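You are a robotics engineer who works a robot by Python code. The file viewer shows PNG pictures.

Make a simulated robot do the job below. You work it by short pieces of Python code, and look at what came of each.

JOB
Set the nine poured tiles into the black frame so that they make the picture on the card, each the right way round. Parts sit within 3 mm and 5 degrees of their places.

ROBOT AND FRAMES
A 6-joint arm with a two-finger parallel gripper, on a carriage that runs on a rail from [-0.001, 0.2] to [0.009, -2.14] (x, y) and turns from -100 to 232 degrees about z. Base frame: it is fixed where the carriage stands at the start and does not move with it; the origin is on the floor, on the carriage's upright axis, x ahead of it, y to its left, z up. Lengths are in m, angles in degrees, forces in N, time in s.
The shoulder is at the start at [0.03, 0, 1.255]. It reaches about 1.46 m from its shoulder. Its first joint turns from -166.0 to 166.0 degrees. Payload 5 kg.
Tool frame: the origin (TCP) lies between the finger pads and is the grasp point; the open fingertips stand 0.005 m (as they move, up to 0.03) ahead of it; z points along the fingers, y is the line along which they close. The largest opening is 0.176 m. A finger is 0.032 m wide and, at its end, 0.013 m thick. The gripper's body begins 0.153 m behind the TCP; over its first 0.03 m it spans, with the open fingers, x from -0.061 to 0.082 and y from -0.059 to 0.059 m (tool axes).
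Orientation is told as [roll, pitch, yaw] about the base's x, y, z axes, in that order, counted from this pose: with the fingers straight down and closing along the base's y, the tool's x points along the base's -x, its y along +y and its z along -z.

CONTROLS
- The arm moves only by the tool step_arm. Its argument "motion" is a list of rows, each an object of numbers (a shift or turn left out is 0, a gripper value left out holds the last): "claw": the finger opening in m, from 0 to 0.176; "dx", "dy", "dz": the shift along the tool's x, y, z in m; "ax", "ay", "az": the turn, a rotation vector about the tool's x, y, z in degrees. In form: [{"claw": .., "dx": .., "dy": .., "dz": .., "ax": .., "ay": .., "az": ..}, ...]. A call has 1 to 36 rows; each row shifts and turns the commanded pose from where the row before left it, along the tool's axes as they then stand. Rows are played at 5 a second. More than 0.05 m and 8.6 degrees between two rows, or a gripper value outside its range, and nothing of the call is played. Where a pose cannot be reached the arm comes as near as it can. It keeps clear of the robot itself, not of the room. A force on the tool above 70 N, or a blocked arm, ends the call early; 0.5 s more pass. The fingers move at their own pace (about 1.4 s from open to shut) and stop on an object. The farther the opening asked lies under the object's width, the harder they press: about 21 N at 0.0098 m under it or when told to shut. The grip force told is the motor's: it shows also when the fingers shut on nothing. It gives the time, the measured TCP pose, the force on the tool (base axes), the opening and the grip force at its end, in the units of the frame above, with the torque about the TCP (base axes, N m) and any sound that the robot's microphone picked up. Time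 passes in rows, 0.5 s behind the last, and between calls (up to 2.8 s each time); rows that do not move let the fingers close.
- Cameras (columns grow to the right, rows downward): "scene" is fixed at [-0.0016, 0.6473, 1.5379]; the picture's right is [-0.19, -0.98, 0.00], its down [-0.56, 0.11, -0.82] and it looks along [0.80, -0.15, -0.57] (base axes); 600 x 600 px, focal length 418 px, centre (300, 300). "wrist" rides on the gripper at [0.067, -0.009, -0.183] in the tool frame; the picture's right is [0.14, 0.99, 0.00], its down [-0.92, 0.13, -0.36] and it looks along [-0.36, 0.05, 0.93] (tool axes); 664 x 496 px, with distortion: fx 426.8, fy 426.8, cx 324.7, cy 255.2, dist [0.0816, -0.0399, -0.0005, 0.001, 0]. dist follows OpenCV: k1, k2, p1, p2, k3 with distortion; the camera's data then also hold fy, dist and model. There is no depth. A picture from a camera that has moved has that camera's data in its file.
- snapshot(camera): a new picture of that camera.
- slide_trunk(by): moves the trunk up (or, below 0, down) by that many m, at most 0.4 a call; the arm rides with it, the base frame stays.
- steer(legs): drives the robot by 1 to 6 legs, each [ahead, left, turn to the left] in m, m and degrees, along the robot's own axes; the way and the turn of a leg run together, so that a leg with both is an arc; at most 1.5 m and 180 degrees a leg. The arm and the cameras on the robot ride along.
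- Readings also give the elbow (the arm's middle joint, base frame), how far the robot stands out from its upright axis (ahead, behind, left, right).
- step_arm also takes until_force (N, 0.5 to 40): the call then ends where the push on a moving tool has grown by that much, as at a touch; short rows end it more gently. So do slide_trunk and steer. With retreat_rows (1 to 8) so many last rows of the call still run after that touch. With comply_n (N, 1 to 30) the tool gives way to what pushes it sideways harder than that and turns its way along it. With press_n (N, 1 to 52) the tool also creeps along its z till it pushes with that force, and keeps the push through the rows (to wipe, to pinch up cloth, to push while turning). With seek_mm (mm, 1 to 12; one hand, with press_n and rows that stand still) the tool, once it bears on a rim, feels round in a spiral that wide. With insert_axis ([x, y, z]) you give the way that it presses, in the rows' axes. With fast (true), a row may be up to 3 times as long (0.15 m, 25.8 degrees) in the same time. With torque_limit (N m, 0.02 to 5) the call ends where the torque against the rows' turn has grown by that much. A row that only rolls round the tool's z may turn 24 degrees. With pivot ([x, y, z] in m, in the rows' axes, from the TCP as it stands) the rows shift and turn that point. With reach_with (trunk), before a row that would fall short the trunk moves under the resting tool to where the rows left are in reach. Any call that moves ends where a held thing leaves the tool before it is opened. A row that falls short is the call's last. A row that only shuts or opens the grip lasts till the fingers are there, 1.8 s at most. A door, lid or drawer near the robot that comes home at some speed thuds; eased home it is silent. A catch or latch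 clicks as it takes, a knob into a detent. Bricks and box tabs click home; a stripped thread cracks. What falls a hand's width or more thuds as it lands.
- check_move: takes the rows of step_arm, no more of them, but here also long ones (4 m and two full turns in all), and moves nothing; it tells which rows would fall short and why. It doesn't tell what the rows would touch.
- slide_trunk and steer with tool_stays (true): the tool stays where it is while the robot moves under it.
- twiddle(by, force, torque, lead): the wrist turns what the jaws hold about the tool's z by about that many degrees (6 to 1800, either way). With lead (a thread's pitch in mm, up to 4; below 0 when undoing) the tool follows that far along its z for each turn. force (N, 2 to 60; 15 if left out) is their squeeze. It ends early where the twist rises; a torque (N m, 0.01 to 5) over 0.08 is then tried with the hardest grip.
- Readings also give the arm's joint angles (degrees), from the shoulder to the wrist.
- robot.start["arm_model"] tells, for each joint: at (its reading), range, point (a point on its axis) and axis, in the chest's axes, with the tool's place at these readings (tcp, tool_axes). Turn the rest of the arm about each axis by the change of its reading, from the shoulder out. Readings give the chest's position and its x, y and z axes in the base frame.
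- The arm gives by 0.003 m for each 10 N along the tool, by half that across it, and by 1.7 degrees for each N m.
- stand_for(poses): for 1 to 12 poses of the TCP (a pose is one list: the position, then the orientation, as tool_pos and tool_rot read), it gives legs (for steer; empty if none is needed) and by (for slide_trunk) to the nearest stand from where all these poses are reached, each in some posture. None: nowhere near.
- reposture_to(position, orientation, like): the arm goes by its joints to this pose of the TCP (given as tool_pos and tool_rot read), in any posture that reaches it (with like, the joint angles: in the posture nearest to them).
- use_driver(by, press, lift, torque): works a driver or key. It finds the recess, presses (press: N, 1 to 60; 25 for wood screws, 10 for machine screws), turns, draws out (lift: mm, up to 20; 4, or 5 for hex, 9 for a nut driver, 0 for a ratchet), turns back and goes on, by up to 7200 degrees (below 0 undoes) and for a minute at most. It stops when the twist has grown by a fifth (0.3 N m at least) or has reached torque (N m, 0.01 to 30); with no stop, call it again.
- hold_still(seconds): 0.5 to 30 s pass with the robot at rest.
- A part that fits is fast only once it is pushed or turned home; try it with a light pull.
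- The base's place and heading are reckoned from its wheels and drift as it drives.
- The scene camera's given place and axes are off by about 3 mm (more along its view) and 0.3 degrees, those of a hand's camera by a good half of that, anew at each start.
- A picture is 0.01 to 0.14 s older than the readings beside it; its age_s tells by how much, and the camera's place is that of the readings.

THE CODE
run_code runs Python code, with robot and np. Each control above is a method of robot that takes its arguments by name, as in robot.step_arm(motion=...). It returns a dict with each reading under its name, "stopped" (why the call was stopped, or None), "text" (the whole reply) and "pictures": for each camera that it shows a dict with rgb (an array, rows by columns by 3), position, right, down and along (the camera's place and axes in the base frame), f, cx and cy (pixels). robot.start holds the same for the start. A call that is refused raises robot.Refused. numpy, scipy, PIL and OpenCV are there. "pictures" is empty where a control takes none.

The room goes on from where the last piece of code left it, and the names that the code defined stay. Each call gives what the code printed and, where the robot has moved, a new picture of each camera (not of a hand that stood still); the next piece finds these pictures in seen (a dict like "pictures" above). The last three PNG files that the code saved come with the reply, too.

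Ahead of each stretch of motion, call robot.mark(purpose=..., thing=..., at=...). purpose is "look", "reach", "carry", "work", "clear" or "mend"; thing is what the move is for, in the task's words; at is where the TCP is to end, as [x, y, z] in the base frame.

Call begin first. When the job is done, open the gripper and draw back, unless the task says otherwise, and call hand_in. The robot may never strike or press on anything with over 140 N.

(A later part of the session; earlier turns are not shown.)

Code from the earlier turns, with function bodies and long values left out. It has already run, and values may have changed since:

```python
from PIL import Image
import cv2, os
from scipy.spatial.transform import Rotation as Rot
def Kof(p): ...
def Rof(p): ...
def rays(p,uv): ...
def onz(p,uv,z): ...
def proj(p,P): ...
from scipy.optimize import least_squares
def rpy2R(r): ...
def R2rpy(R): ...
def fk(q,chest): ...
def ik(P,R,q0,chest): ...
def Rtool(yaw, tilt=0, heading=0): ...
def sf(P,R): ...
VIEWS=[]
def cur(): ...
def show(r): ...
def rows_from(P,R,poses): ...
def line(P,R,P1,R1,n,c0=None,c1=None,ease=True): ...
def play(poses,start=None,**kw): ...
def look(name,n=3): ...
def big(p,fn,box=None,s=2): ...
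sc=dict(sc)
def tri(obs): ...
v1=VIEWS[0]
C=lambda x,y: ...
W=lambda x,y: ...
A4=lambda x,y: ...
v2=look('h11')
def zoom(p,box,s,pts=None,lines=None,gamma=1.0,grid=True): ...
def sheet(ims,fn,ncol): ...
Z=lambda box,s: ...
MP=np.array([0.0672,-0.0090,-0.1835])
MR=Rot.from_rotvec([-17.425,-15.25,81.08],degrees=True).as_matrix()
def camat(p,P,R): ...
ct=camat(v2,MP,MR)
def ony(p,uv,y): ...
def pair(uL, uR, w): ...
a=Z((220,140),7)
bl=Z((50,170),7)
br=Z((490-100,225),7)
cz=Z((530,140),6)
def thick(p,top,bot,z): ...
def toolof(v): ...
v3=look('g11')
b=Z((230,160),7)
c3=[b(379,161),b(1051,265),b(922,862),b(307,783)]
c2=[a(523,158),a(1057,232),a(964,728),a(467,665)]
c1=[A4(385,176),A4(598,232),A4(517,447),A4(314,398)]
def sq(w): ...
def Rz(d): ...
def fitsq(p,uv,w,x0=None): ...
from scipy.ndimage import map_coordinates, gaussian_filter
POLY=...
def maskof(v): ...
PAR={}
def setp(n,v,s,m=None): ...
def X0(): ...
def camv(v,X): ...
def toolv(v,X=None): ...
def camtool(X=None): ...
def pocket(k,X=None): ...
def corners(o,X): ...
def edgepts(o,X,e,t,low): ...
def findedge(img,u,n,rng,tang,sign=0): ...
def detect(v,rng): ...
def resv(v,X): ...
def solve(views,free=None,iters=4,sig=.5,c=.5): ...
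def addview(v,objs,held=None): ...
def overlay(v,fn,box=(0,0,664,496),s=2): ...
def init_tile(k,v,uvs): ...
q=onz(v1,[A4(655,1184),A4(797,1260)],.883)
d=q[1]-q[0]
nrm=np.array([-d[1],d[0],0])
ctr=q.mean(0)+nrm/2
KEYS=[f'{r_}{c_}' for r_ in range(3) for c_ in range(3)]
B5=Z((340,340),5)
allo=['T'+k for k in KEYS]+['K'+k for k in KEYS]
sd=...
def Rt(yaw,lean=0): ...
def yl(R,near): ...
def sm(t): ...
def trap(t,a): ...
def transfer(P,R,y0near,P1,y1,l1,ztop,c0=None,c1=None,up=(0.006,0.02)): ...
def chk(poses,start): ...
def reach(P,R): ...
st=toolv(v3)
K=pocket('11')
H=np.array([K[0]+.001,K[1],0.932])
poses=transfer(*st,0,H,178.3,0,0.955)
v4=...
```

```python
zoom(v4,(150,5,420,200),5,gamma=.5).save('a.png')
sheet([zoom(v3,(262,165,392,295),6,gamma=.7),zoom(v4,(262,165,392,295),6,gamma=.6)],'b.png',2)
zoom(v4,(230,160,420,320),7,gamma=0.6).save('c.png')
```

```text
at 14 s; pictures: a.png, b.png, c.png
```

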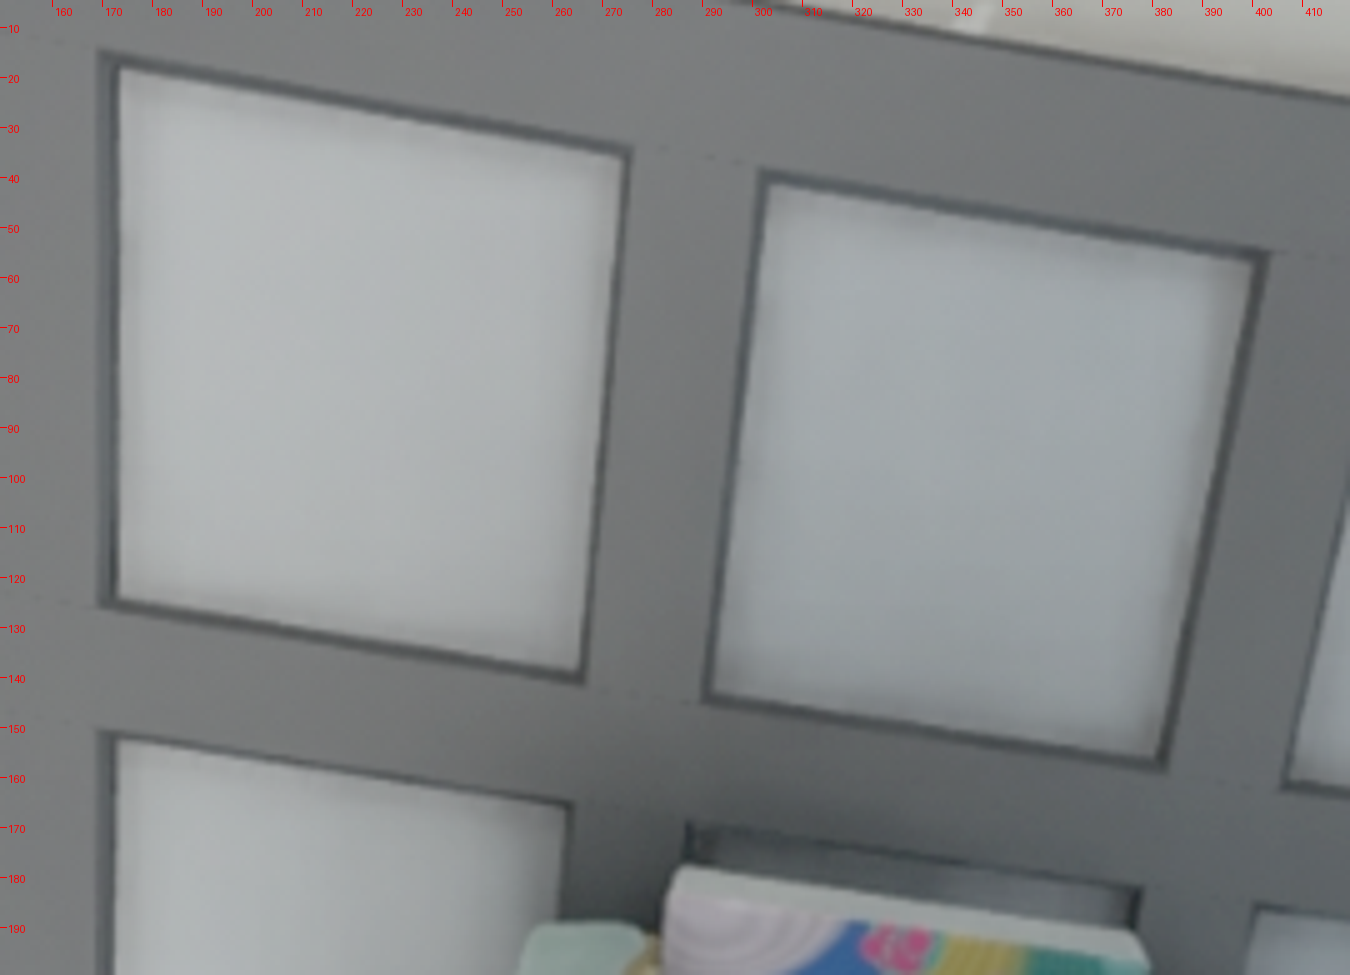

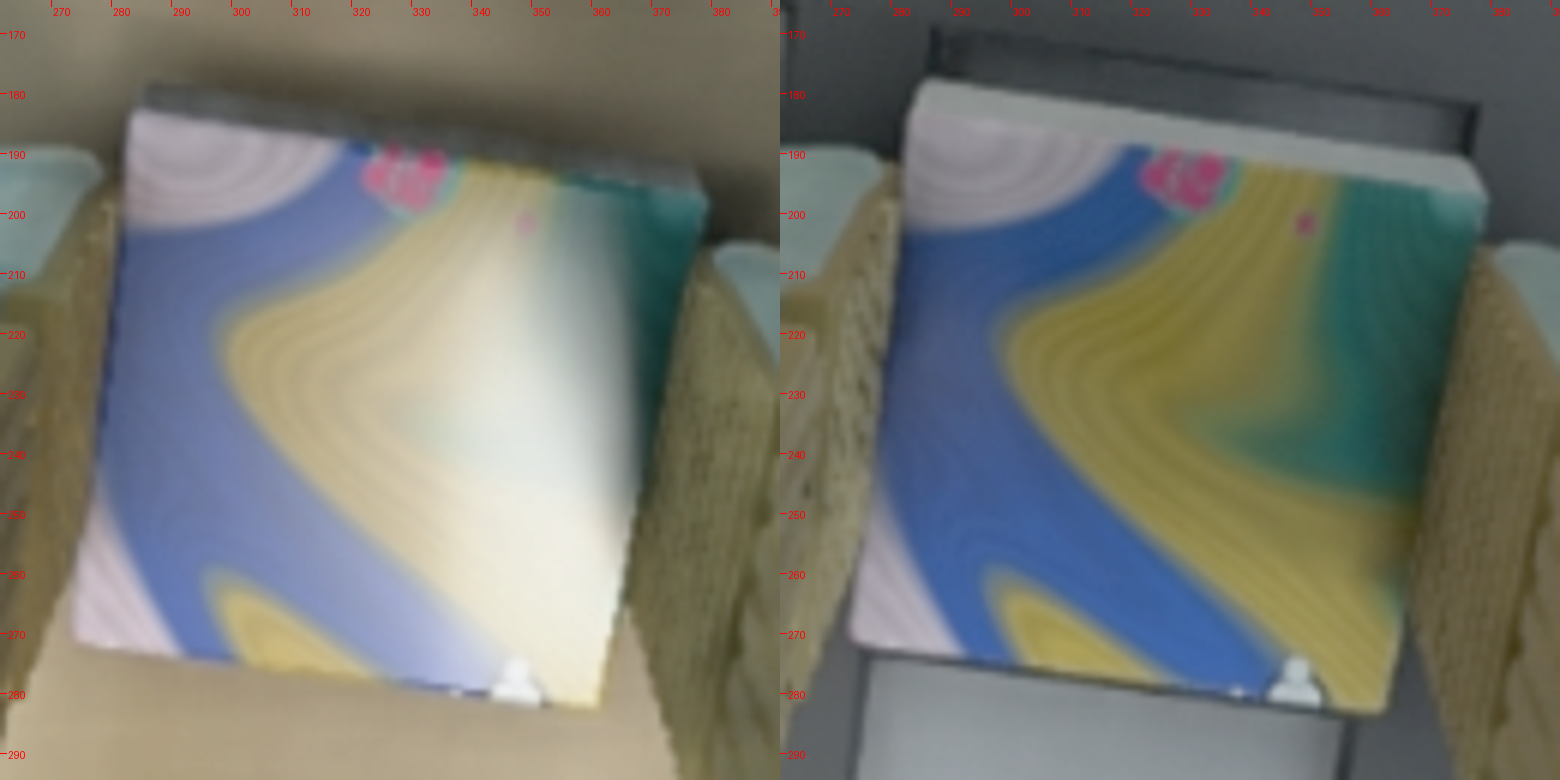

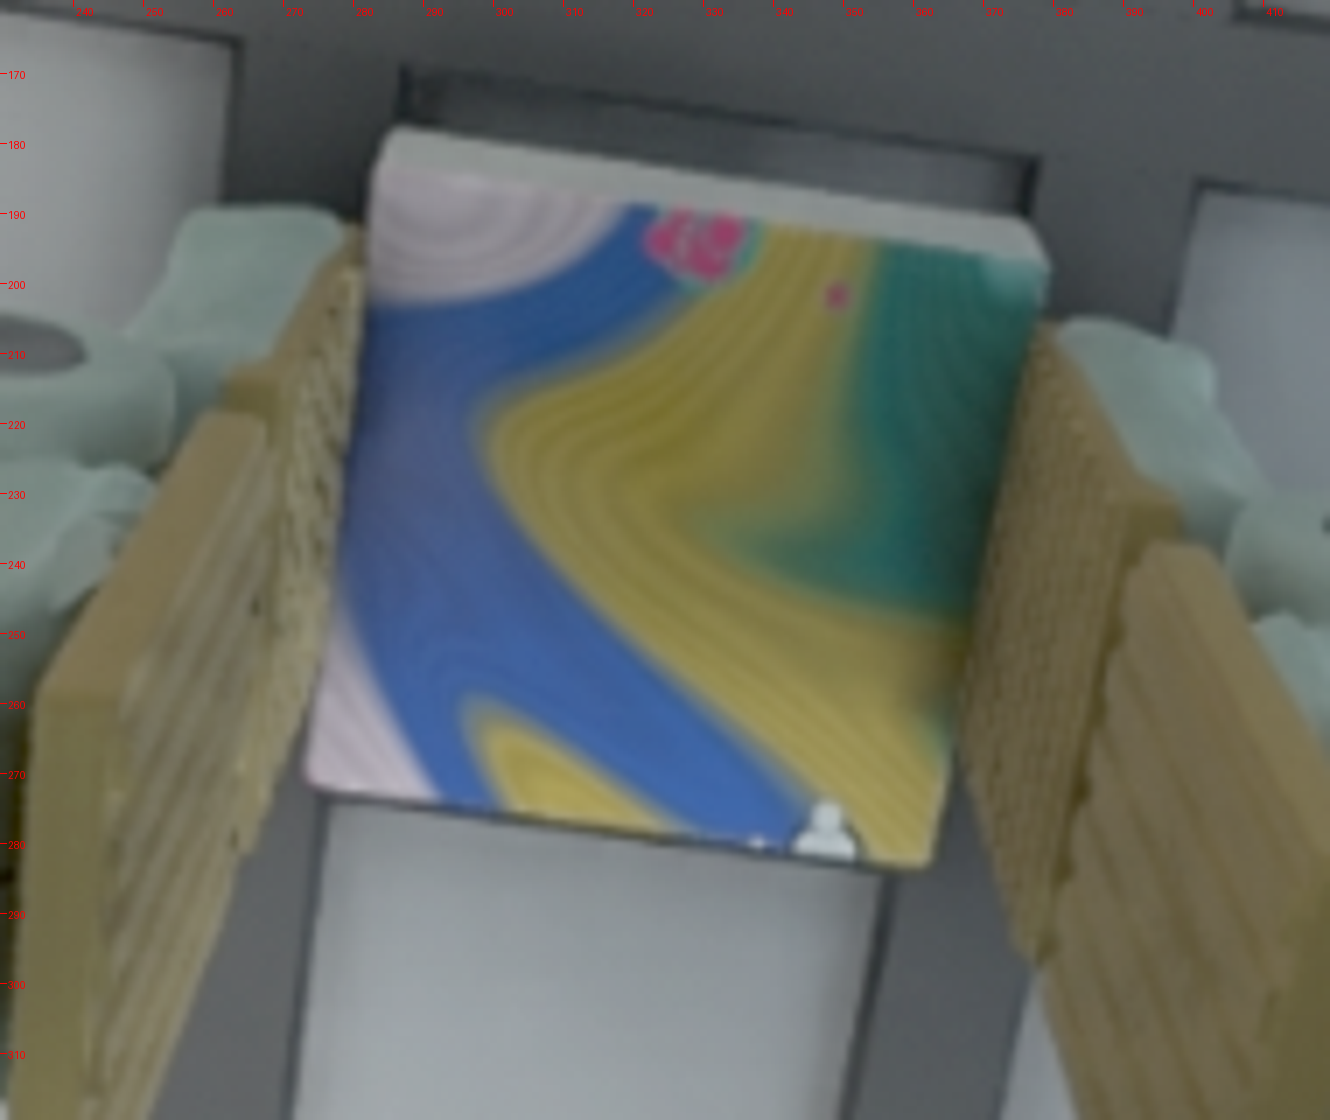

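```python
f=PAR['frame'][0]; setp('frame',[f[0],f[1],f[2],.064,.051,f[5],.0035,.0485],np.array([.03,.03,3,.003,.003,.01,.0015,.003]))
def edgepts(o,X,e,t,low):
    c=corners(o,X); Q=c[e]+(c[(e+1)%4]-c[e])*t[:,None]
    if o[0]=='K':
        f=X['frame']; m=c.mean(0); low=np.ones(len(Q))*low
        Q=m+(Q-m)*(1+low*(f[7]/f[4]-1))[:,None]; Q[:,2]-=low*f[6]
    return Q
def detect(v,rng):
    X=X0(); cam=camv(v,X); m0=maskof(v); img=gaussian_filter(v['rgb'].astype(float),(.5,.5,0)); obs=[]
    mk=m0.copy()
    vis=lambda c:(lambda Qc:not((Qc[:,2]<.05).any() or (np.abs(Qc[:,:2]/Qc[:,2:]).max()>1.15)))((c-cam['position'])@Rof(cam))
    for o in v['objs']:
        if o[0]=='P' and vis(corners(o,X)):
            c=corners(o,X); mm=np.zeros_like(m0); cv2.fillConvexPoly(mm,cv2.convexHull(proj(cam,np.r_[c,c-[0,0,.01]]).round().astype(np.int32)),1); mk|=cv2.dilate(mm,np.ones((7,7),np.uint8))
    for o in v['objs']:
        c=corners(o,X); E=[];T=[];L=[];U=[];N=[]
        if not vis(c): continue
        pc=proj(cam,c)
        for e in range(4):
            ln=np.linalg.norm(pc[e]-pc[(e+1)%4]); t=np.linspace(.1,.9,int(np.clip(ln/5,4,12)))
            ee=np.full(len(t),e); low=0.; u=proj(cam,edgepts(o,X,ee,t,0))
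            tg=(pc[(e+1)%4]-pc[e])/ln; n=np.array([tg[1],-tg[0]]); n*=np.sign(n@(u.mean(0)-pc.mean(0)))
            if o[0]=='K':
                u1=proj(cam,edgepts(o,X,ee,t,1))
                if (u1-u).mean(0)@n<0: u=u1; low=1.
            ok=(u[:,0]>0)&(u[:,0]<663)&(u[:,1]>0)&(u[:,1]<495)
            ui=np.clip(u.round().astype(int),0,[663,495]); ok&=(mk if o[0]=='K' else m0)[ui[:,1],ui[:,0]]==0
            if not ok.any(): continue
            nn=np.tile(n,(len(t),1)); uu,g=findedge(img,u,nn,rng,np.tile(tg,(len(t),1)),-1 if o[0]=='K' else 0); ok&=g
            E+=list(ee[ok]);T+=list(t[ok]);L+=[low]*ok.sum();U+=list(uu[ok]);N+=list(nn[ok])
        if len(E)>=3: obs.append((o,np.array(E),np.array(T),np.array(L),np.array(U),np.array(N)))
    v['obs']=obs
def fitheld(v,Hp,HR,fn=None,wb=.0477):
    c_=camtool(); img=gaussian_filter(v['rgb'].astype(float),(.5,.5,0)); x=np.zeros(6); sg=np.array([.003,.002,.0005,.3,1.5,1.5])
    def pose(x): return Hp+HR@x[:3],HR@Rot.from_rotvec(np.radians(x[3:])).as_matrix()
    E=np.repeat(np.arange(4),20); T=np.tile(np.linspace(.06,.94,20),4)
    def pts(x): p,R=pose(x); c=p+sq(wb)@R.T; return proj(c_,c[E]+(c[(E+1)%4]-c[E])*T[:,None]),proj(c_,c)
    for rng in (3,2,1.5,1.25):
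        u,pc=pts(x); tg=pc[(E+1)%4]-pc[E]; tg/=np.linalg.norm(tg,axis=1,keepdims=True); n=np.c_[tg[:,1],-tg[:,0]]; n*=np.sign((n*(u-pc.mean(0))).sum(1))[:,None]
        U,ok=findedge(img,u,n,rng,tg)
        def f(y):
            r_=((pts(y*sg)[0]-U)*n).sum(1)[ok]; return np.r_[np.sign(r_)*np.sqrt(np.log1p((r_/.5)**2))*.5/.8,y]
        x=least_squares(f,x/sg).x*sg
    p,R=pose(x); print(' held: change',x[:3]*1000,x[3:],'n',ok.sum(),'med',np.median(np.abs(((pts(x)[0]-U)*n).sum(1)[ok])).round(2))
    if fn:
        c=p+sq(wb)@R.T; zoom(v,(250,155,405,310),6,pts=U[ok],lines=[proj(c_,c[[0,1,2,3,0]]),proj(c_,(c-R[:,2]*.012)[[0,1,2,3,0]])],gamma=.7).save(fn)
    return p,R
# held pose as gripped
Pt,Rtl=toolv(v3); xx,_=fitsq(camv(v3,X0()),np.array(c3),.0472); ctr=onz(camv(v3,X0()),c3,PAR['zb'][0][0]).mean(0)
held=(Rtl.T@(ctr-Pt),Rtl.T@Rz(xx[3])); print(held[0]*1000)
onboard=[k for k in KEYS if k!='11']
addview(v4,['T'+k for k in onboard]+['K'+k for k in KEYS if k!='11'],held)
for rng in (8,5,3,2,1.5):
    for v in VIEWS: detect(v,rng if v is v4 else min(rng,2))
    sd=solve(VIEWS,c=rng/4)
for k in PAR: print(k,PAR[k][0],sd[k])
for v in VIEWS: r_=resv(v,X0()); print(v['name'],len(r_),np.median(np.abs(r_)))
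z5=Z((150,5),5); q=onz(camv(v4,X0()),[z5(97,47),z5(635,146),z5(586,686),z5(97,606),z5(758,167),z5(1272,250),z5(1167,772),z5(700,703)],PAR['frame'][0][5])
for qq,k in ((q[:4],'02'),(q[4:],'12')): print(np.linalg.norm(qq-np.roll(qq,1,0),axis=1),qq.mean(0)-pocket(k))
Pt,Rtl=toolv(v3); ctr=onz(camv(v3,X0()),c3,PAR['zb'][0][0]).mean(0); held=(Rtl.T@(ctr-Pt),Rtl.T@Rz(xx[3])); print(held[0]*1000)
held=fitheld(v4,*held,'b.png'); print(held[0]*1000)
Pt,Rtl=toolv(v4); print('tile now',Pt+Rtl@held[0],Rot.from_matrix(Rtl@held[1]).as_euler('xyz',degrees=True),'pocket',pocket('11'))
overlay(v4,'a.png')
```

```text
[-2.0847  0.0069 23.2768]
mount [ 0.0002  0.0009  0.      0.0583 -0.2416 -0.045 ] [0.001  0.0008 0.0017 0.0575 0.0581 0.148 ]
w [0.0474] [0.0002]
zb [0.8829] [0.0019]
zp [0.883] [0.01]
frame [ 0.9757  0.7741 -2.4289  0.0637  0.0509  0.8765  0.0022  0.0491] [0.0008 0.0007 0.1555 0.0002 0.0008 0.002  0.0006 0.0002]
pp [-0.1485  0.1496] [0.398  0.4194]
bias [-0.0335 -0.2393] [0.0971 0.1233]
T11 [ 0.6148  0.6672 -5.7864  0.    ] [0.0007 0.0006 0.2761 0.0001]
T20 [ 0.6904  0.6598 -8.4178 -0.    ] [0.0006 0.0005 0.2417 0.0001]
T22 [ 0.7656  0.6526 -2.711   0.    ] [0.0004 0.0004 0.2574 0.0001]
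T02 [ 0.6227  0.7459 -2.6405  0.    ] [0.0007 0.0006 0.2339 0.0001]
T21 [ 0.6983  0.7383 -5.9027 -0.    ] [0.0005 0.0005 0.3967 0.0001]
T00 [ 0.7734  0.7309 -8.6389  0.    ] [0.0004 0.0004 0.2604 0.0001]
T12 [ 0.6114  0.8443  7.7111 -0.    ] [0.0009 0.0008 0.2578 0.0001]
T10 [ 0.6876  0.8546 27.1799 -0.    ] [0.0007 0.0008 0.2543 0.0001]
T01 [  0.8138   0.8049 -22.5391  -0.    ] [0.0005 0.0006 0.3181 0.0001]
v_in1 [ 0.0001 -0.0003 -0.0002 -0.0114  0.0026  0.0156] [0.0004 0.0005 0.0005 0.0542 0.0553 0.0444]
v_h11 [ 0.0001  0.0011  0.     -0.0288  0.0249 -0.0346] [0.0004 0.0004 0.0004 0.0542 0.0546 0.0469]
v_g11 [-0.0003 -0.0007  0.0001  0.0353 -0.0203 -0.0065] [0.0004 0.0004 0.0004 0.0558 0.0597 0.0502]
v_c11 [-0.     -0.0001  0.0001  0.0098  0.0615  0.0351] [0.0006 0.0006 0.0004 0.0636 0.0616 0.053 ]
in1 479 0.08424309529056359
h11 327 0.15624704454156796
g11 187 0.12977944320029605
c11 318 0.19690041806560948
[0.0513 0.0516 0.0513 0.0515] [0.0001 0.0001 0.    ]
[0.0512 0.0515 0.0512 0.0514] [0.0001 0.     0.    ]
[-2.4153  1.0384 23.553 ]
 held: change [ 0.2741  0.1419 -0.2067] [0.0071 0.2681 0.3027] n 67 med 0.13
[-2.692   1.1747 23.7601]
tile now [0.9759 0.7749 0.907 ] [ -0.2918   0.0675 177.4793] pocket [0.9757 0.7741 0.8765]
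at 14 s; pictures: b.png, a.png
```

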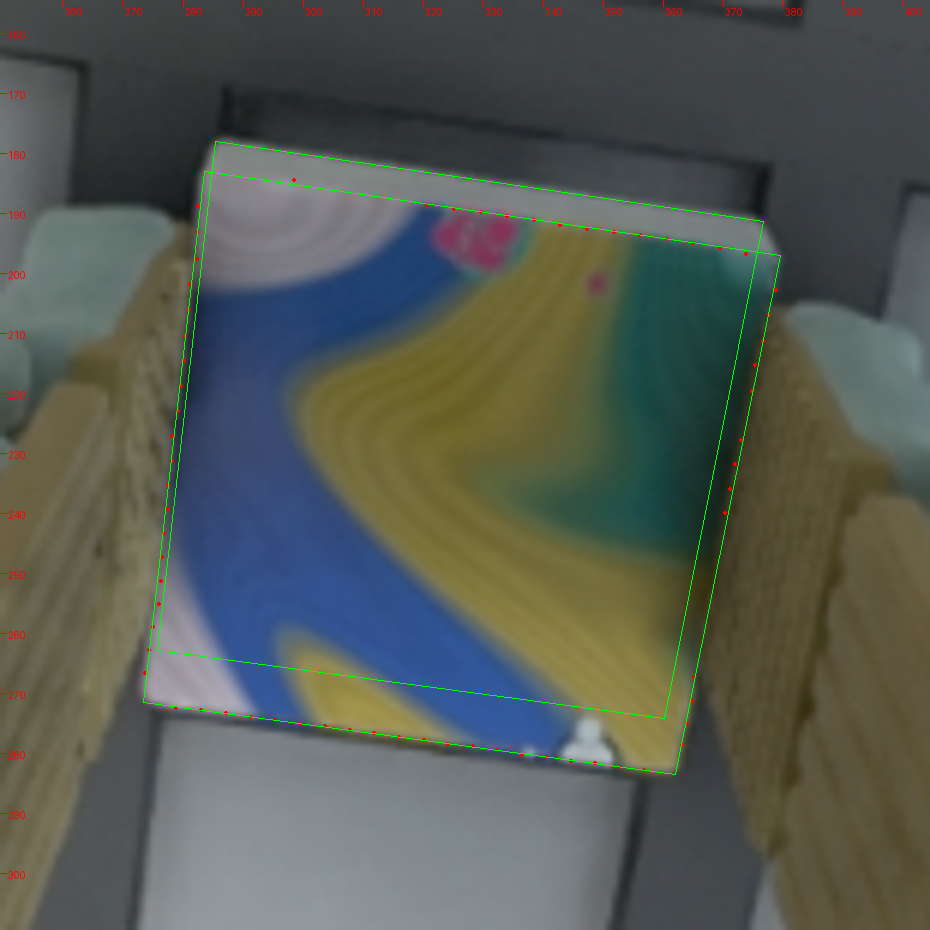

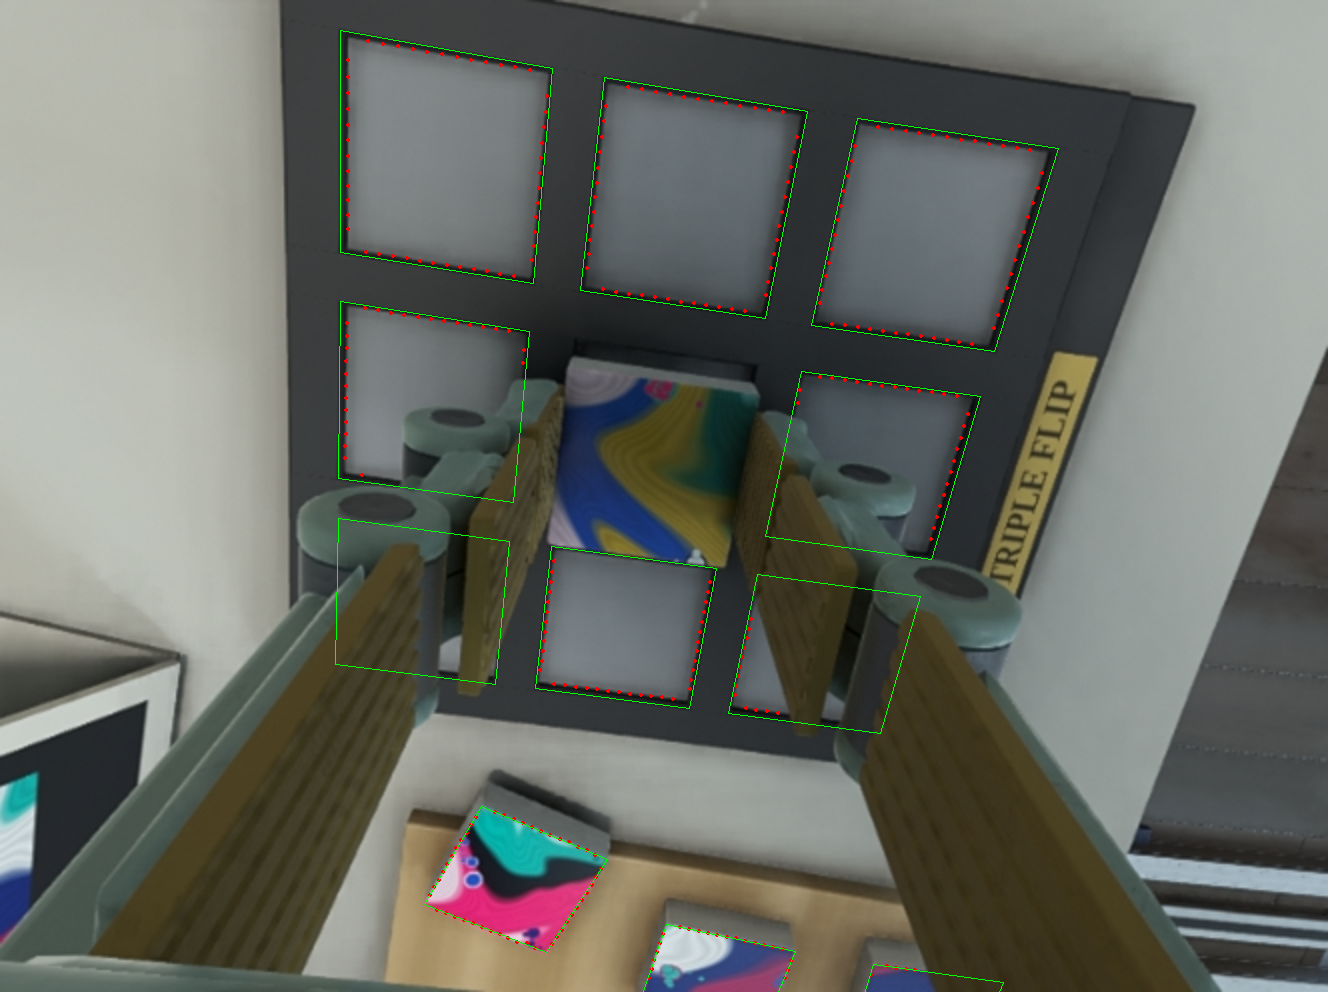

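```python
PAR['frame'][1][4]=PAR['frame'][0][4]=.0514; PAR['frame'][2][4]=.0002
def placepose(k,held,Rnow,ztop,off=(0,0)):
    fy=PAR['frame'][0][2]; y=Rot.from_matrix(Rnow@held[1]).as_euler('xyz',degrees=True)[2]
    Rtile=Rz(fy+90*round((y-fy)/90)); R=Rtile@held[1].T
    K=pocket(k); return np.array([K[0]+off[0],K[1]+off[1],ztop])-R@held[0],R
def lower(v,k,held,zend,off=(0,0),force=3):
    st=toolv(v); Pe,Re=placepose(k,held,st[1],zend,off)
    poses=line(*st,Pe+[0,0,.008],Re,3,ease=False)+[(Pe+[0,0,h],Re,None) for h in (.005,.003,.002,.001,0)]
    return play(poses,start=st,until_force=force)
placed=[]
def locate(name,held=None,skip=(),full=True,start=4):
    v=look(name); addview(v,[o for o in ['T'+k for k in onboard]+['P'+k for k in placed]+['K'+k for k in KEYS if k not in placed] if o not in skip],held)
    for rng in (start,2.5,1.5):
        detect(v,rng); solve([v],free=['v_'+name]+[o for o in v['objs'] if o[0]=='P' and not any(o in [x[0] for x in u['obs']] for u in VIEWS[:-1])],c=rng/4,iters=3)
    if full: solve(VIEWS,c=.4,iters=3); detect(v,1.5); solve(VIEWS,c=.4,iters=2)
    r_=resv(v,X0()); i=0; s=''
    for x in v['obs']: s+=f' {x[0]}:{np.median(np.abs(r_[i:i+len(x[1])])):.2f}({len(x[1])})'; i+=len(x[1])
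    print(' view',name,'shift',PAR['v_'+name][0]*[1e3,1e3,1e3,1,1,1],s); return v
def where(v,held,k):
    Pt,Rtl=toolv(v); p=Pt+Rtl@held[0]; print(' tile - pocket mm',(p-pocket(k))*1000,'rot',Rot.from_matrix(Rz(-PAR['frame'][0][2])@Rtl@held[1]).as_euler('xyz',degrees=True),'tool',Pt); return p
r=lower(v4,'11',held,0.884)
v5=locate('d11',held,skip=['K11']); held=fitheld(v5,*held,'b.png'); where(v5,held,'11')
```

```text
t 16.6 pos [0.98, 0.7738, 0.909] rot [0.4, -0.1, 178.4] F [-0.8, 0.4, 1.0] tq [-0.01, 0.01, -0.01] open 0.0479 grip 13.5 q [-31.5, 80.7, 0.0, 23.7, -0.3, 75.9, -146.8] stop stopped in row 8: the force on the tool changed by as much as was asked; the commanded pose now lies on the row's line, as far along as the tool got {}
  err mm [ 1.518  -1.5543  1.2561] deg [ 0.0074 -0.052   0.2737]
 view d11 shift [-0.2519  0.2206 -0.6779 -0.0176  0.0161 -0.0032]  T01:0.16(31) K01:0.14(25) K02:0.18(48) K10:0.29(48) K12:0.15(48) K20:0.20(19) K21:0.25(22) K22:0.21(48)
 held: change [ 0.202  -0.0607 -0.0855] [ 0.0081 -0.6018 -0.0351] n 67 med 0.16
 tile - pocket mm [ 0.3962 -0.5988  9.0996] rot [   0.1069   -0.6013 -179.7323] tool [0.9791 0.7746 0.9098]
at 17 s; pictures: scene, wrist, b.png
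```

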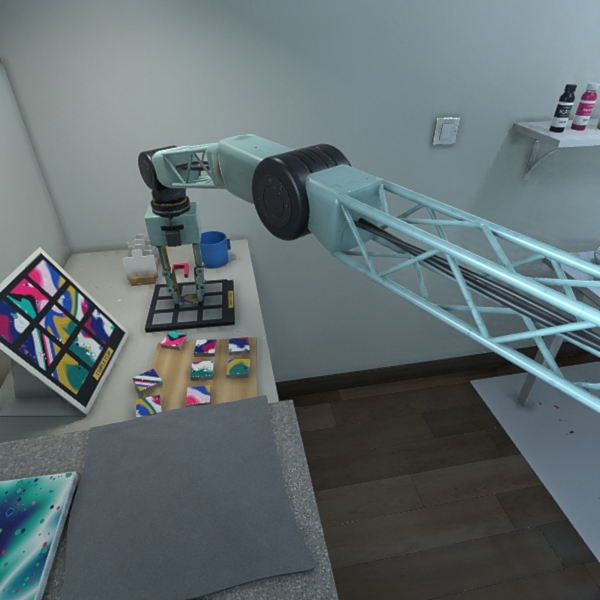

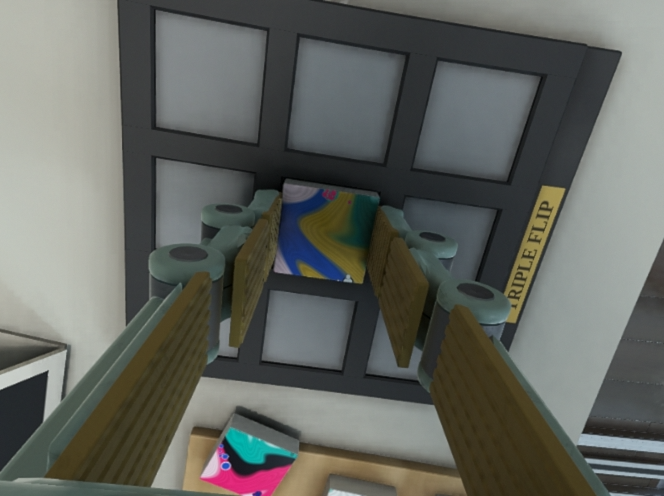

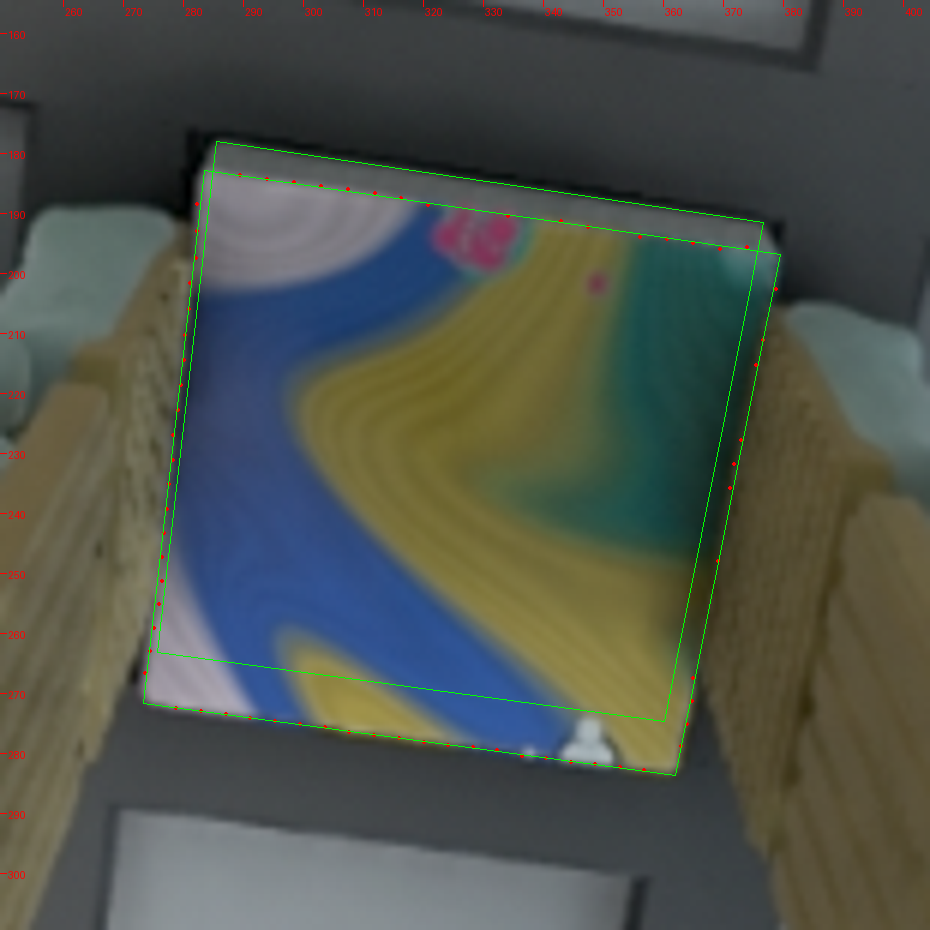

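```python
NAME={'11':'centre tile (gold, blue, green)','12':'middle right tile (blue, gold, white)','02':'top right tile (pink, blue)','21':'bottom middle tile (green, white)','22':'bottom right tile (navy, white)','10':'middle left tile (stripes)','00':'top left tile (navy, magenta)','20':'bottom left tile (gold, green)','01':'top middle tile (pink, teal)'}
def release(v,k,held,op):
    st=toolv(v); p=st[0]+st[1]@held[0]; y=Rot.from_matrix(st[1]@held[1]).as_euler('xyz',degrees=True)[2]
    end=st[0]+[0,0,.035]
    robot.mark(purpose='clear',thing=NAME[k],at=[float(x) for x in end])
    r=play([(st[0],st[1],op)]+[(st[0]+[0,0,h],st[1],None) for h in (.005,.016,.035)],start=st)
    setp('P'+k,[p[0],p[1],(y+45)%90-45,0],np.array([.003,.003,3,.0001])); placed.append(k)
    u=locate('u'+k); report(); return u
def report():
    for k in placed: t=PAR['P'+k][0]; print('  P'+k,'off mm',(t[:2]-pocket(k)[:2])*1000,'yaw',round(t[2]-PAR['frame'][0][2],2))
    print('  proud',(PAR['zp'][0][0]-PAR['frame'][0][5])*1000,'frame',PAR['frame'][0],'zb',PAR['zb'][0],'mount',PAR['mount'][0])
setp('zp',.8857,.005)
u=release(v5,'11',held,0.058); overlay(u,'a.png')
# card against tiles
B7=Z((0,240),7); h=.024; p_=.064
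src=np.array([(p_+h,p_+h),(p_-h,p_+h),(p_+h,p_-h),(p_+h,-p_-h),(-p_-h,-p_-h),(-p_+h,-p_+h),(-p_-h,-p_+h),(-h,h),(h,-h),(-p_+h,p_-h),(-p_+h,-p_-h)])
dst=np.array([B7(*q) for q in [(305,134),(191,245),(464,285),(808,607),(538,1087),(464,786),(356,944),(270,586),(545,600),(217,581),(626,922)]])
Hc,_=cv2.findHomography(src,dst); print(np.abs(cv2.perspectiveTransform(src[None],Hc)[0]-dst).max())
n=120; g=(np.arange(n)+.5)/n*.047-.0235; GX,GY=np.meshgrid(g,-g)
def samp(img,uv): return cv2.remap(img,uv[:,0].reshape(n,n).astype(np.float32),uv[:,1].reshape(n,n).astype(np.float32),cv2.INTER_CUBIC)
card={k:samp(sc['rgb'],cv2.perspectiveTransform(np.c_[GX.ravel()+(int(k[1])-1)*p_,GY.ravel()+(1-int(k[0]))*p_][None],Hc)[0]) for k in KEYS}
def tileimg(v,o,quarter):
    t=PAR[o][0]; z=PAR['zb' if o[0]=='T' else 'zp'][0][0]
    Q=np.c_[GX.ravel(),GY.ravel(),0*GX.ravel()]@Rz(t[2]-90*quarter).T+[t[0],t[1],z]
    return samp(v['rgb'],proj(camv(v,X0()),Q))
QT={'00':-1,'01':2,'02':0,'10':2,'11':2,'12':0,'20':1,'21':0,'22':2}
src_v={'00':v2,'01':v4,'02':v1,'10':v2,'11':v1,'12':v2,'20':v2,'21':v1,'22':v2}
def ncc(a_,b_):
    a_=gaussian_filter(a_.astype(float),(3,3,0)); b_=gaussian_filter(b_.astype(float),(3,3,0)); a_-=a_.mean(); b_-=b_.mean(); return (a_*b_).sum()/np.sqrt((a_*a_).sum()*(b_*b_).sum())
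for k in KEYS:
    sco=sorted([(round(ncc(tileimg(src_v[k],'T'+k,q),card[j]),2),j,q) for j in KEYS for q in (-1,0,1,2)],reverse=True); print(k,QT[k],sco[:3])
def mosaic(d):
    o=np.zeros((3*140+20,3*140+20,3),np.uint8)
    for k,im_ in d.items(): o[20+140*int(k[0]):140+140*int(k[0]),20+140*int(k[1]):140+140*int(k[1])]=im_
    return o
m2={k:tileimg(src_v[k],'T'+k,QT[k]) for k in KEYS}; m2['11']=tileimg(u,'P11',0)
Image.fromarray(np.hstack([mosaic(card),mosaic(m2)])).resize((1320,660),Image.BICUBIC).save('b.png')
```

```text
t 18.8 pos [0.9796, 0.7739, 0.945] rot [0.5, -0.1, 178.4] F [1.5, -0.5, 0.3] tq [0.02, 0.02, 0.01] open 0.0583 grip 0.0 q [-31.4, 79.0, 0.0, 23.6, -0.3, 77.8, -146.9] stop None {}
  err mm [ 0.5049 -0.6555  0.2118] deg [ 0.0061 -0.0524 -0.0286]
 view u11 shift [0.0072 0.1696 0.2522 0.0235 0.0187 0.09  ]  T00:0.17(27) T01:0.19(45) T22:0.09(10) P11:0.05(38) K01:0.11(23) K02:0.18(48) K10:0.33(48) K12:0.16(48) K20:0.15(15) K21:0.16(20) K22:0.16(48)
  P11 off mm [ 0.9756 -0.6642] yaw 0.23
  proud 11.106612554314665 frame [ 0.9756  0.7738 -2.461   0.0636  0.0514  0.8764  0.002   0.0492] zb [0.883] mount [-0.0003  0.0008  0.0002  0.0424 -0.2684 -0.0277]
3.8177723852541945
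00 -1 [(np.float64(0.56), '00', -1), (np.float64(0.43), '02', 2), (np.float64(0.29), '12', 0)]
01 2 [(np.float64(0.97), '01', 2), (np.float64(0.42), '20', -1), (np.float64(0.26), '12', 1)]
02 0 [(np.float64(0.98), '02', 0), (np.float64(0.4), '12', 2), (np.float64(0.34), '10', 2)]
10 2 [(np.float64(0.87), '10', 2), (np.float64(0.32), '02', 0), (np.float64(0.26), '00', 2)]
11 2 [(np.float64(0.89), '11', 2), (np.float64(0.35), '00', 0), (np.float64(0.19), '12', -1)]
12 0 [(np.float64(0.86), '12', 0), (np.float64(0.44), '02', 2), (np.float64(0.31), '20', 2)]
20 1 [(np.float64(0.93), '20', 1), (np.float64(0.33), '01', 0), (np.float64(0.23), '12', -1)]
21 0 [(np.float64(0.76), '21', 0), (np.float64(0.51), '22', 0), (np.float64(0.5), '00', 0)]
22 2 [(np.float64(0.79), '22', 2), (np.float64(0.46), '00', 2), (np.float64(0.42), '21', 2)]
at 19 s; pictures: scene, wrist, a.png, b.png
```

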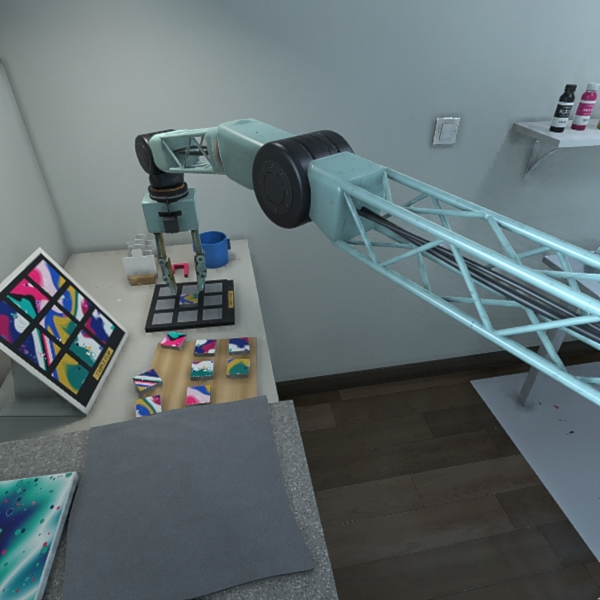

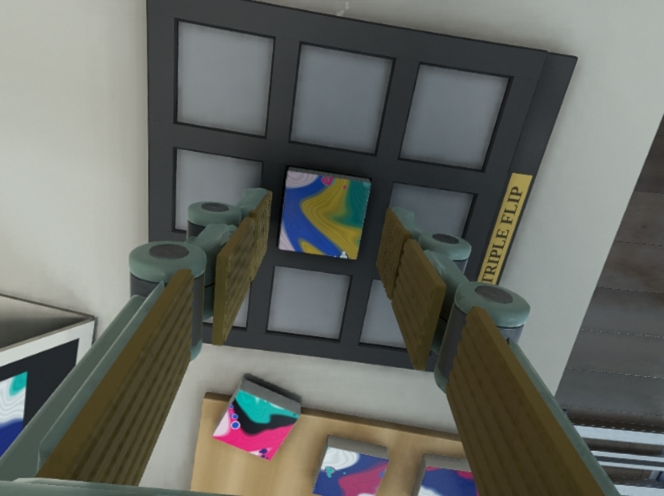

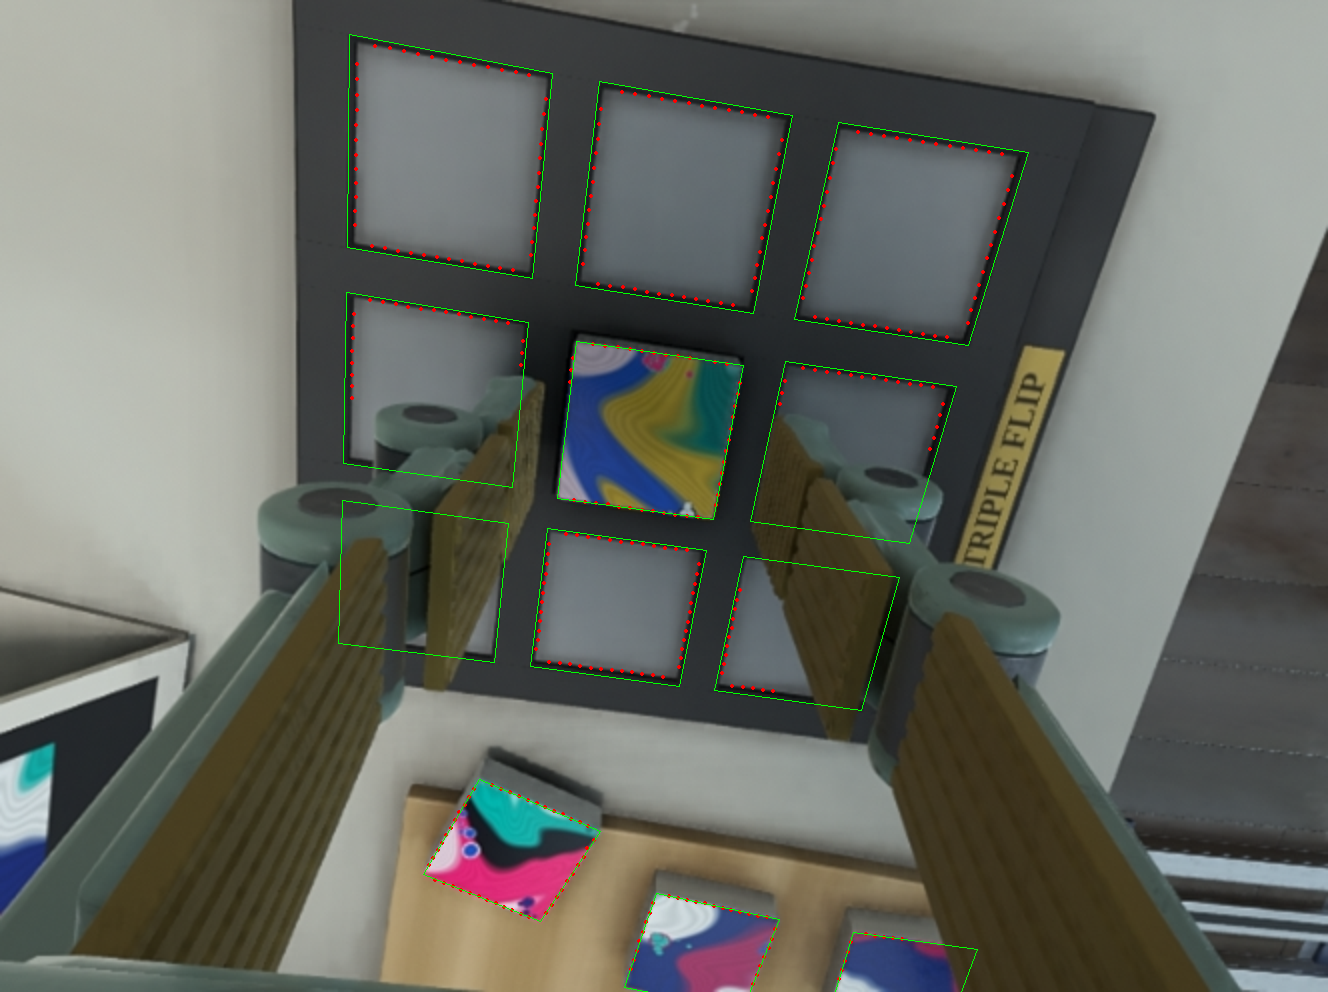

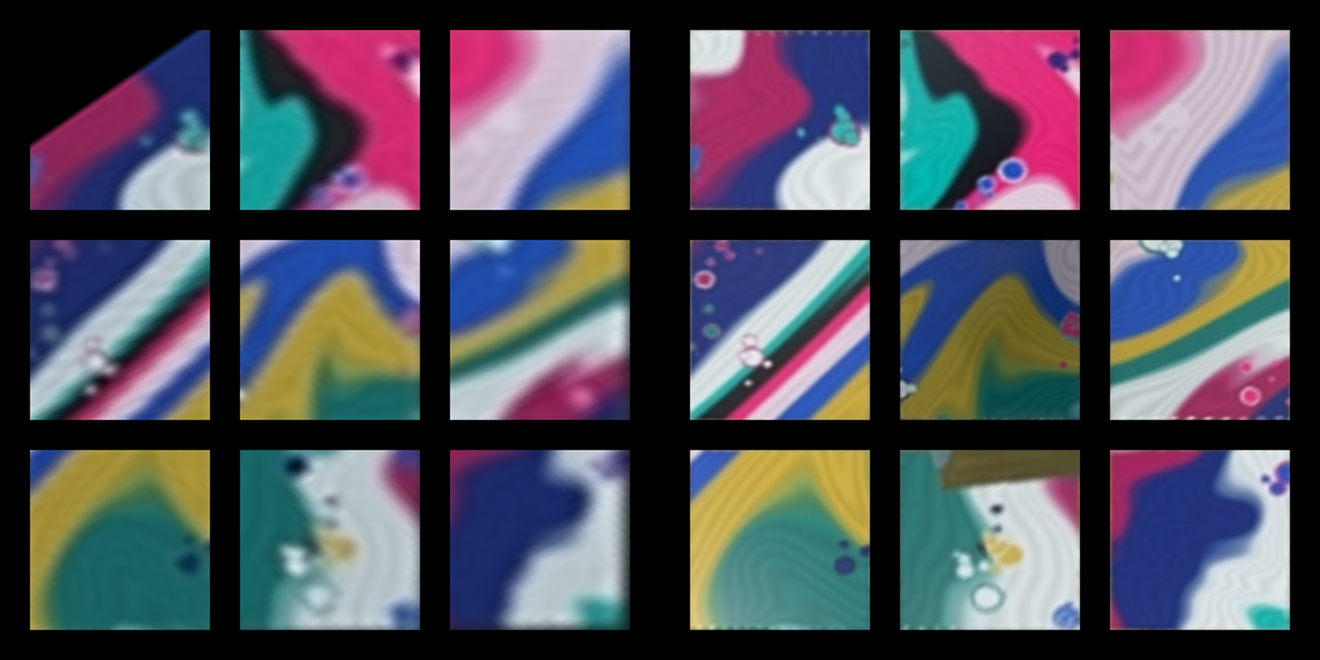

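```python
setp('zp',[.8857,.0004],np.array([.005,.0003]))
def corners(o,X):
    if o[0]=='K': f=X['frame']; return pocket(o[1:],X)+sq(f[4])@Rz(f[2]).T
    t=X[o]; z=X['zb'][0] if o[0]=='T' else X['zp'][0]; w=X['w'][0]+(X['zp'][1] if o[0]=='P' else 0)
    return np.r_[t[:2],z+t[3]]+sq(w)@Rz(t[2]).T
solve(VIEWS); report()
print('tip',pair(b(362,225),b(1037,322),0.0479))
TIP=.0275
def grasppose(k,yawnear,lean):
    t=PAR['T'+k][0]; yaw=t[2]+90*round((yawnear-t[2])/90)+0.4; R=Rt(yaw,lean); th=np.radians(abs(lean))
    hd=np.array([np.cos(np.radians(yaw)),np.sin(np.radians(yaw)),0])*np.sign(lean)
    h=.006+.0013*min(abs(lean)/10,1)
    tip=np.array([t[0],t[1],PAR['zb'][0][0]-h+.016*np.sin(th)])+hd*abs(lean)*.00033
    return tip-R[:,2]*TIP-R[:,1]*.001,R,yaw
def heldnom(k,P,R):
    t=PAR['T'+k][0]; return R.T@(np.array([t[0],t[1],PAR['zb'][0][0]])-P),R.T@Rz(t[2])
PLAN={'12':(187,-13,177.6),'02':(177,-22,177.6),'21':(84,0,87.6),'22':(177,8,-2.4),'10':(27,0,177.6),'00':(171,0,87.6),'20':(82,0,177.6),'01':(157,11,-2.4)}
for k,(y0,l,y1) in PLAN.items():
    P,R,y=grasppose(k,y0,l); hn=heldnom(k,P,R); Pe,Re=placepose(k,hn,Rt(y1,l),.8855)
    print(k,P,round(y,1),'reach',reach(P,R).round(3),reach(Pe,Re).round(3),'turn',round(y1-y),QT[k]*90,Re[:,2])
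def goto_tile(v,k,ynow,op=.062):
    y0,l,y1=PLAN[k]; P,R,y=grasppose(k,y0,l); st=toolv(v)
    poses=transfer(*st,ynow,P+[0,0,.025],y,l,max(st[0][2],P[2]+.04)+.006,None,op,up=(0,))[1:]
    assert chk(poses,st)
    robot.mark(purpose='reach',thing=NAME[k],at=[float(x) for x in P])
    r=play(poses,start=st); assert r['stopped'] is None
    return locate('h'+k)
vh=goto_tile(u,'12',178); overlay(vh,'a.png')
print(toolv(vh)[0]-grasppose('12',*PLAN['12'][:2])[0])
```

```text
P11 off mm [ 0.4466 -0.6991] yaw 0.27
  proud 9.331427437444638 frame [ 0.9756  0.7738 -2.4655  0.0636  0.0514  0.8767  0.0019  0.0492] zb [0.8832] mount [-0.0004  0.0008  0.0001  0.0468 -0.2638 -0.0244]
tip (array([17.7287,  0.1413, 22.509 ]), array([-0.0492,  0.3548,  0.048 , -0.359 ]))
12 [0.6098 0.8447 0.9063] 188.1 reach 0.817 1.1 turn -10 0 [ 0.2248 -0.0081 -0.9744]
02 [0.62   0.7469 0.9074] 177.7 reach 0.728 1.097 turn 0 0 [ 0.3744 -0.0135 -0.9272]
21 [0.6994 0.738  0.9047] 84.4 reach 0.864 1.077 turn 3 0 [ 0.  0. -1.]
22 [0.7668 0.6534 0.9056] 177.7 reach 0.908 1.089 turn -180 180 [ 0.1391 -0.005  -0.9903]
10 [0.6884 0.8535 0.9047] 27.6 reach 0.933 1.059 turn 150 180 [ 0.  0. -1.]
00 [0.7736 0.7316 0.9047] 171.7 reach 0.919 1.097 turn -84 -90 [ 0.  0. -1.]
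20 [0.6915 0.6596 0.9047] 82.0 reach 0.81 1.023 turn 96 90 [ 0.  0. -1.]
01 [0.8157 0.805  0.906 ] 157.7 reach 1.029 1.094 turn -160 180 [ 0.1907 -0.0069 -0.9816]
12 every row is in reach
t 21.5 pos [0.6088, 0.8455, 0.931] rot [-0.1, 13.4, -171.9] F [-0.6, 0.2, 0.0] tq [-0.03, -0.04, -0.02] open 0.0623 grip 0.0 q [-51.8, 50.7, 0.0, 97.9, -23.7, 23.4, -115.0] stop None {}
  err mm [-0.9675  0.7763 -0.3111] deg [ 0.1527 -0.3823  0.0458]
 view h12 shift [ 0.368   0.2456  0.2872  0.0122 -0.0644 -0.0368]  T00:0.06(18) T02:0.15(23) T10:1.14(48) T12:0.25(36) T20:0.27(14) T21:0.12(48)
[0.0005 0.0011 0.0257]
at 22 s; pictures: scene, wrist, a.png
```

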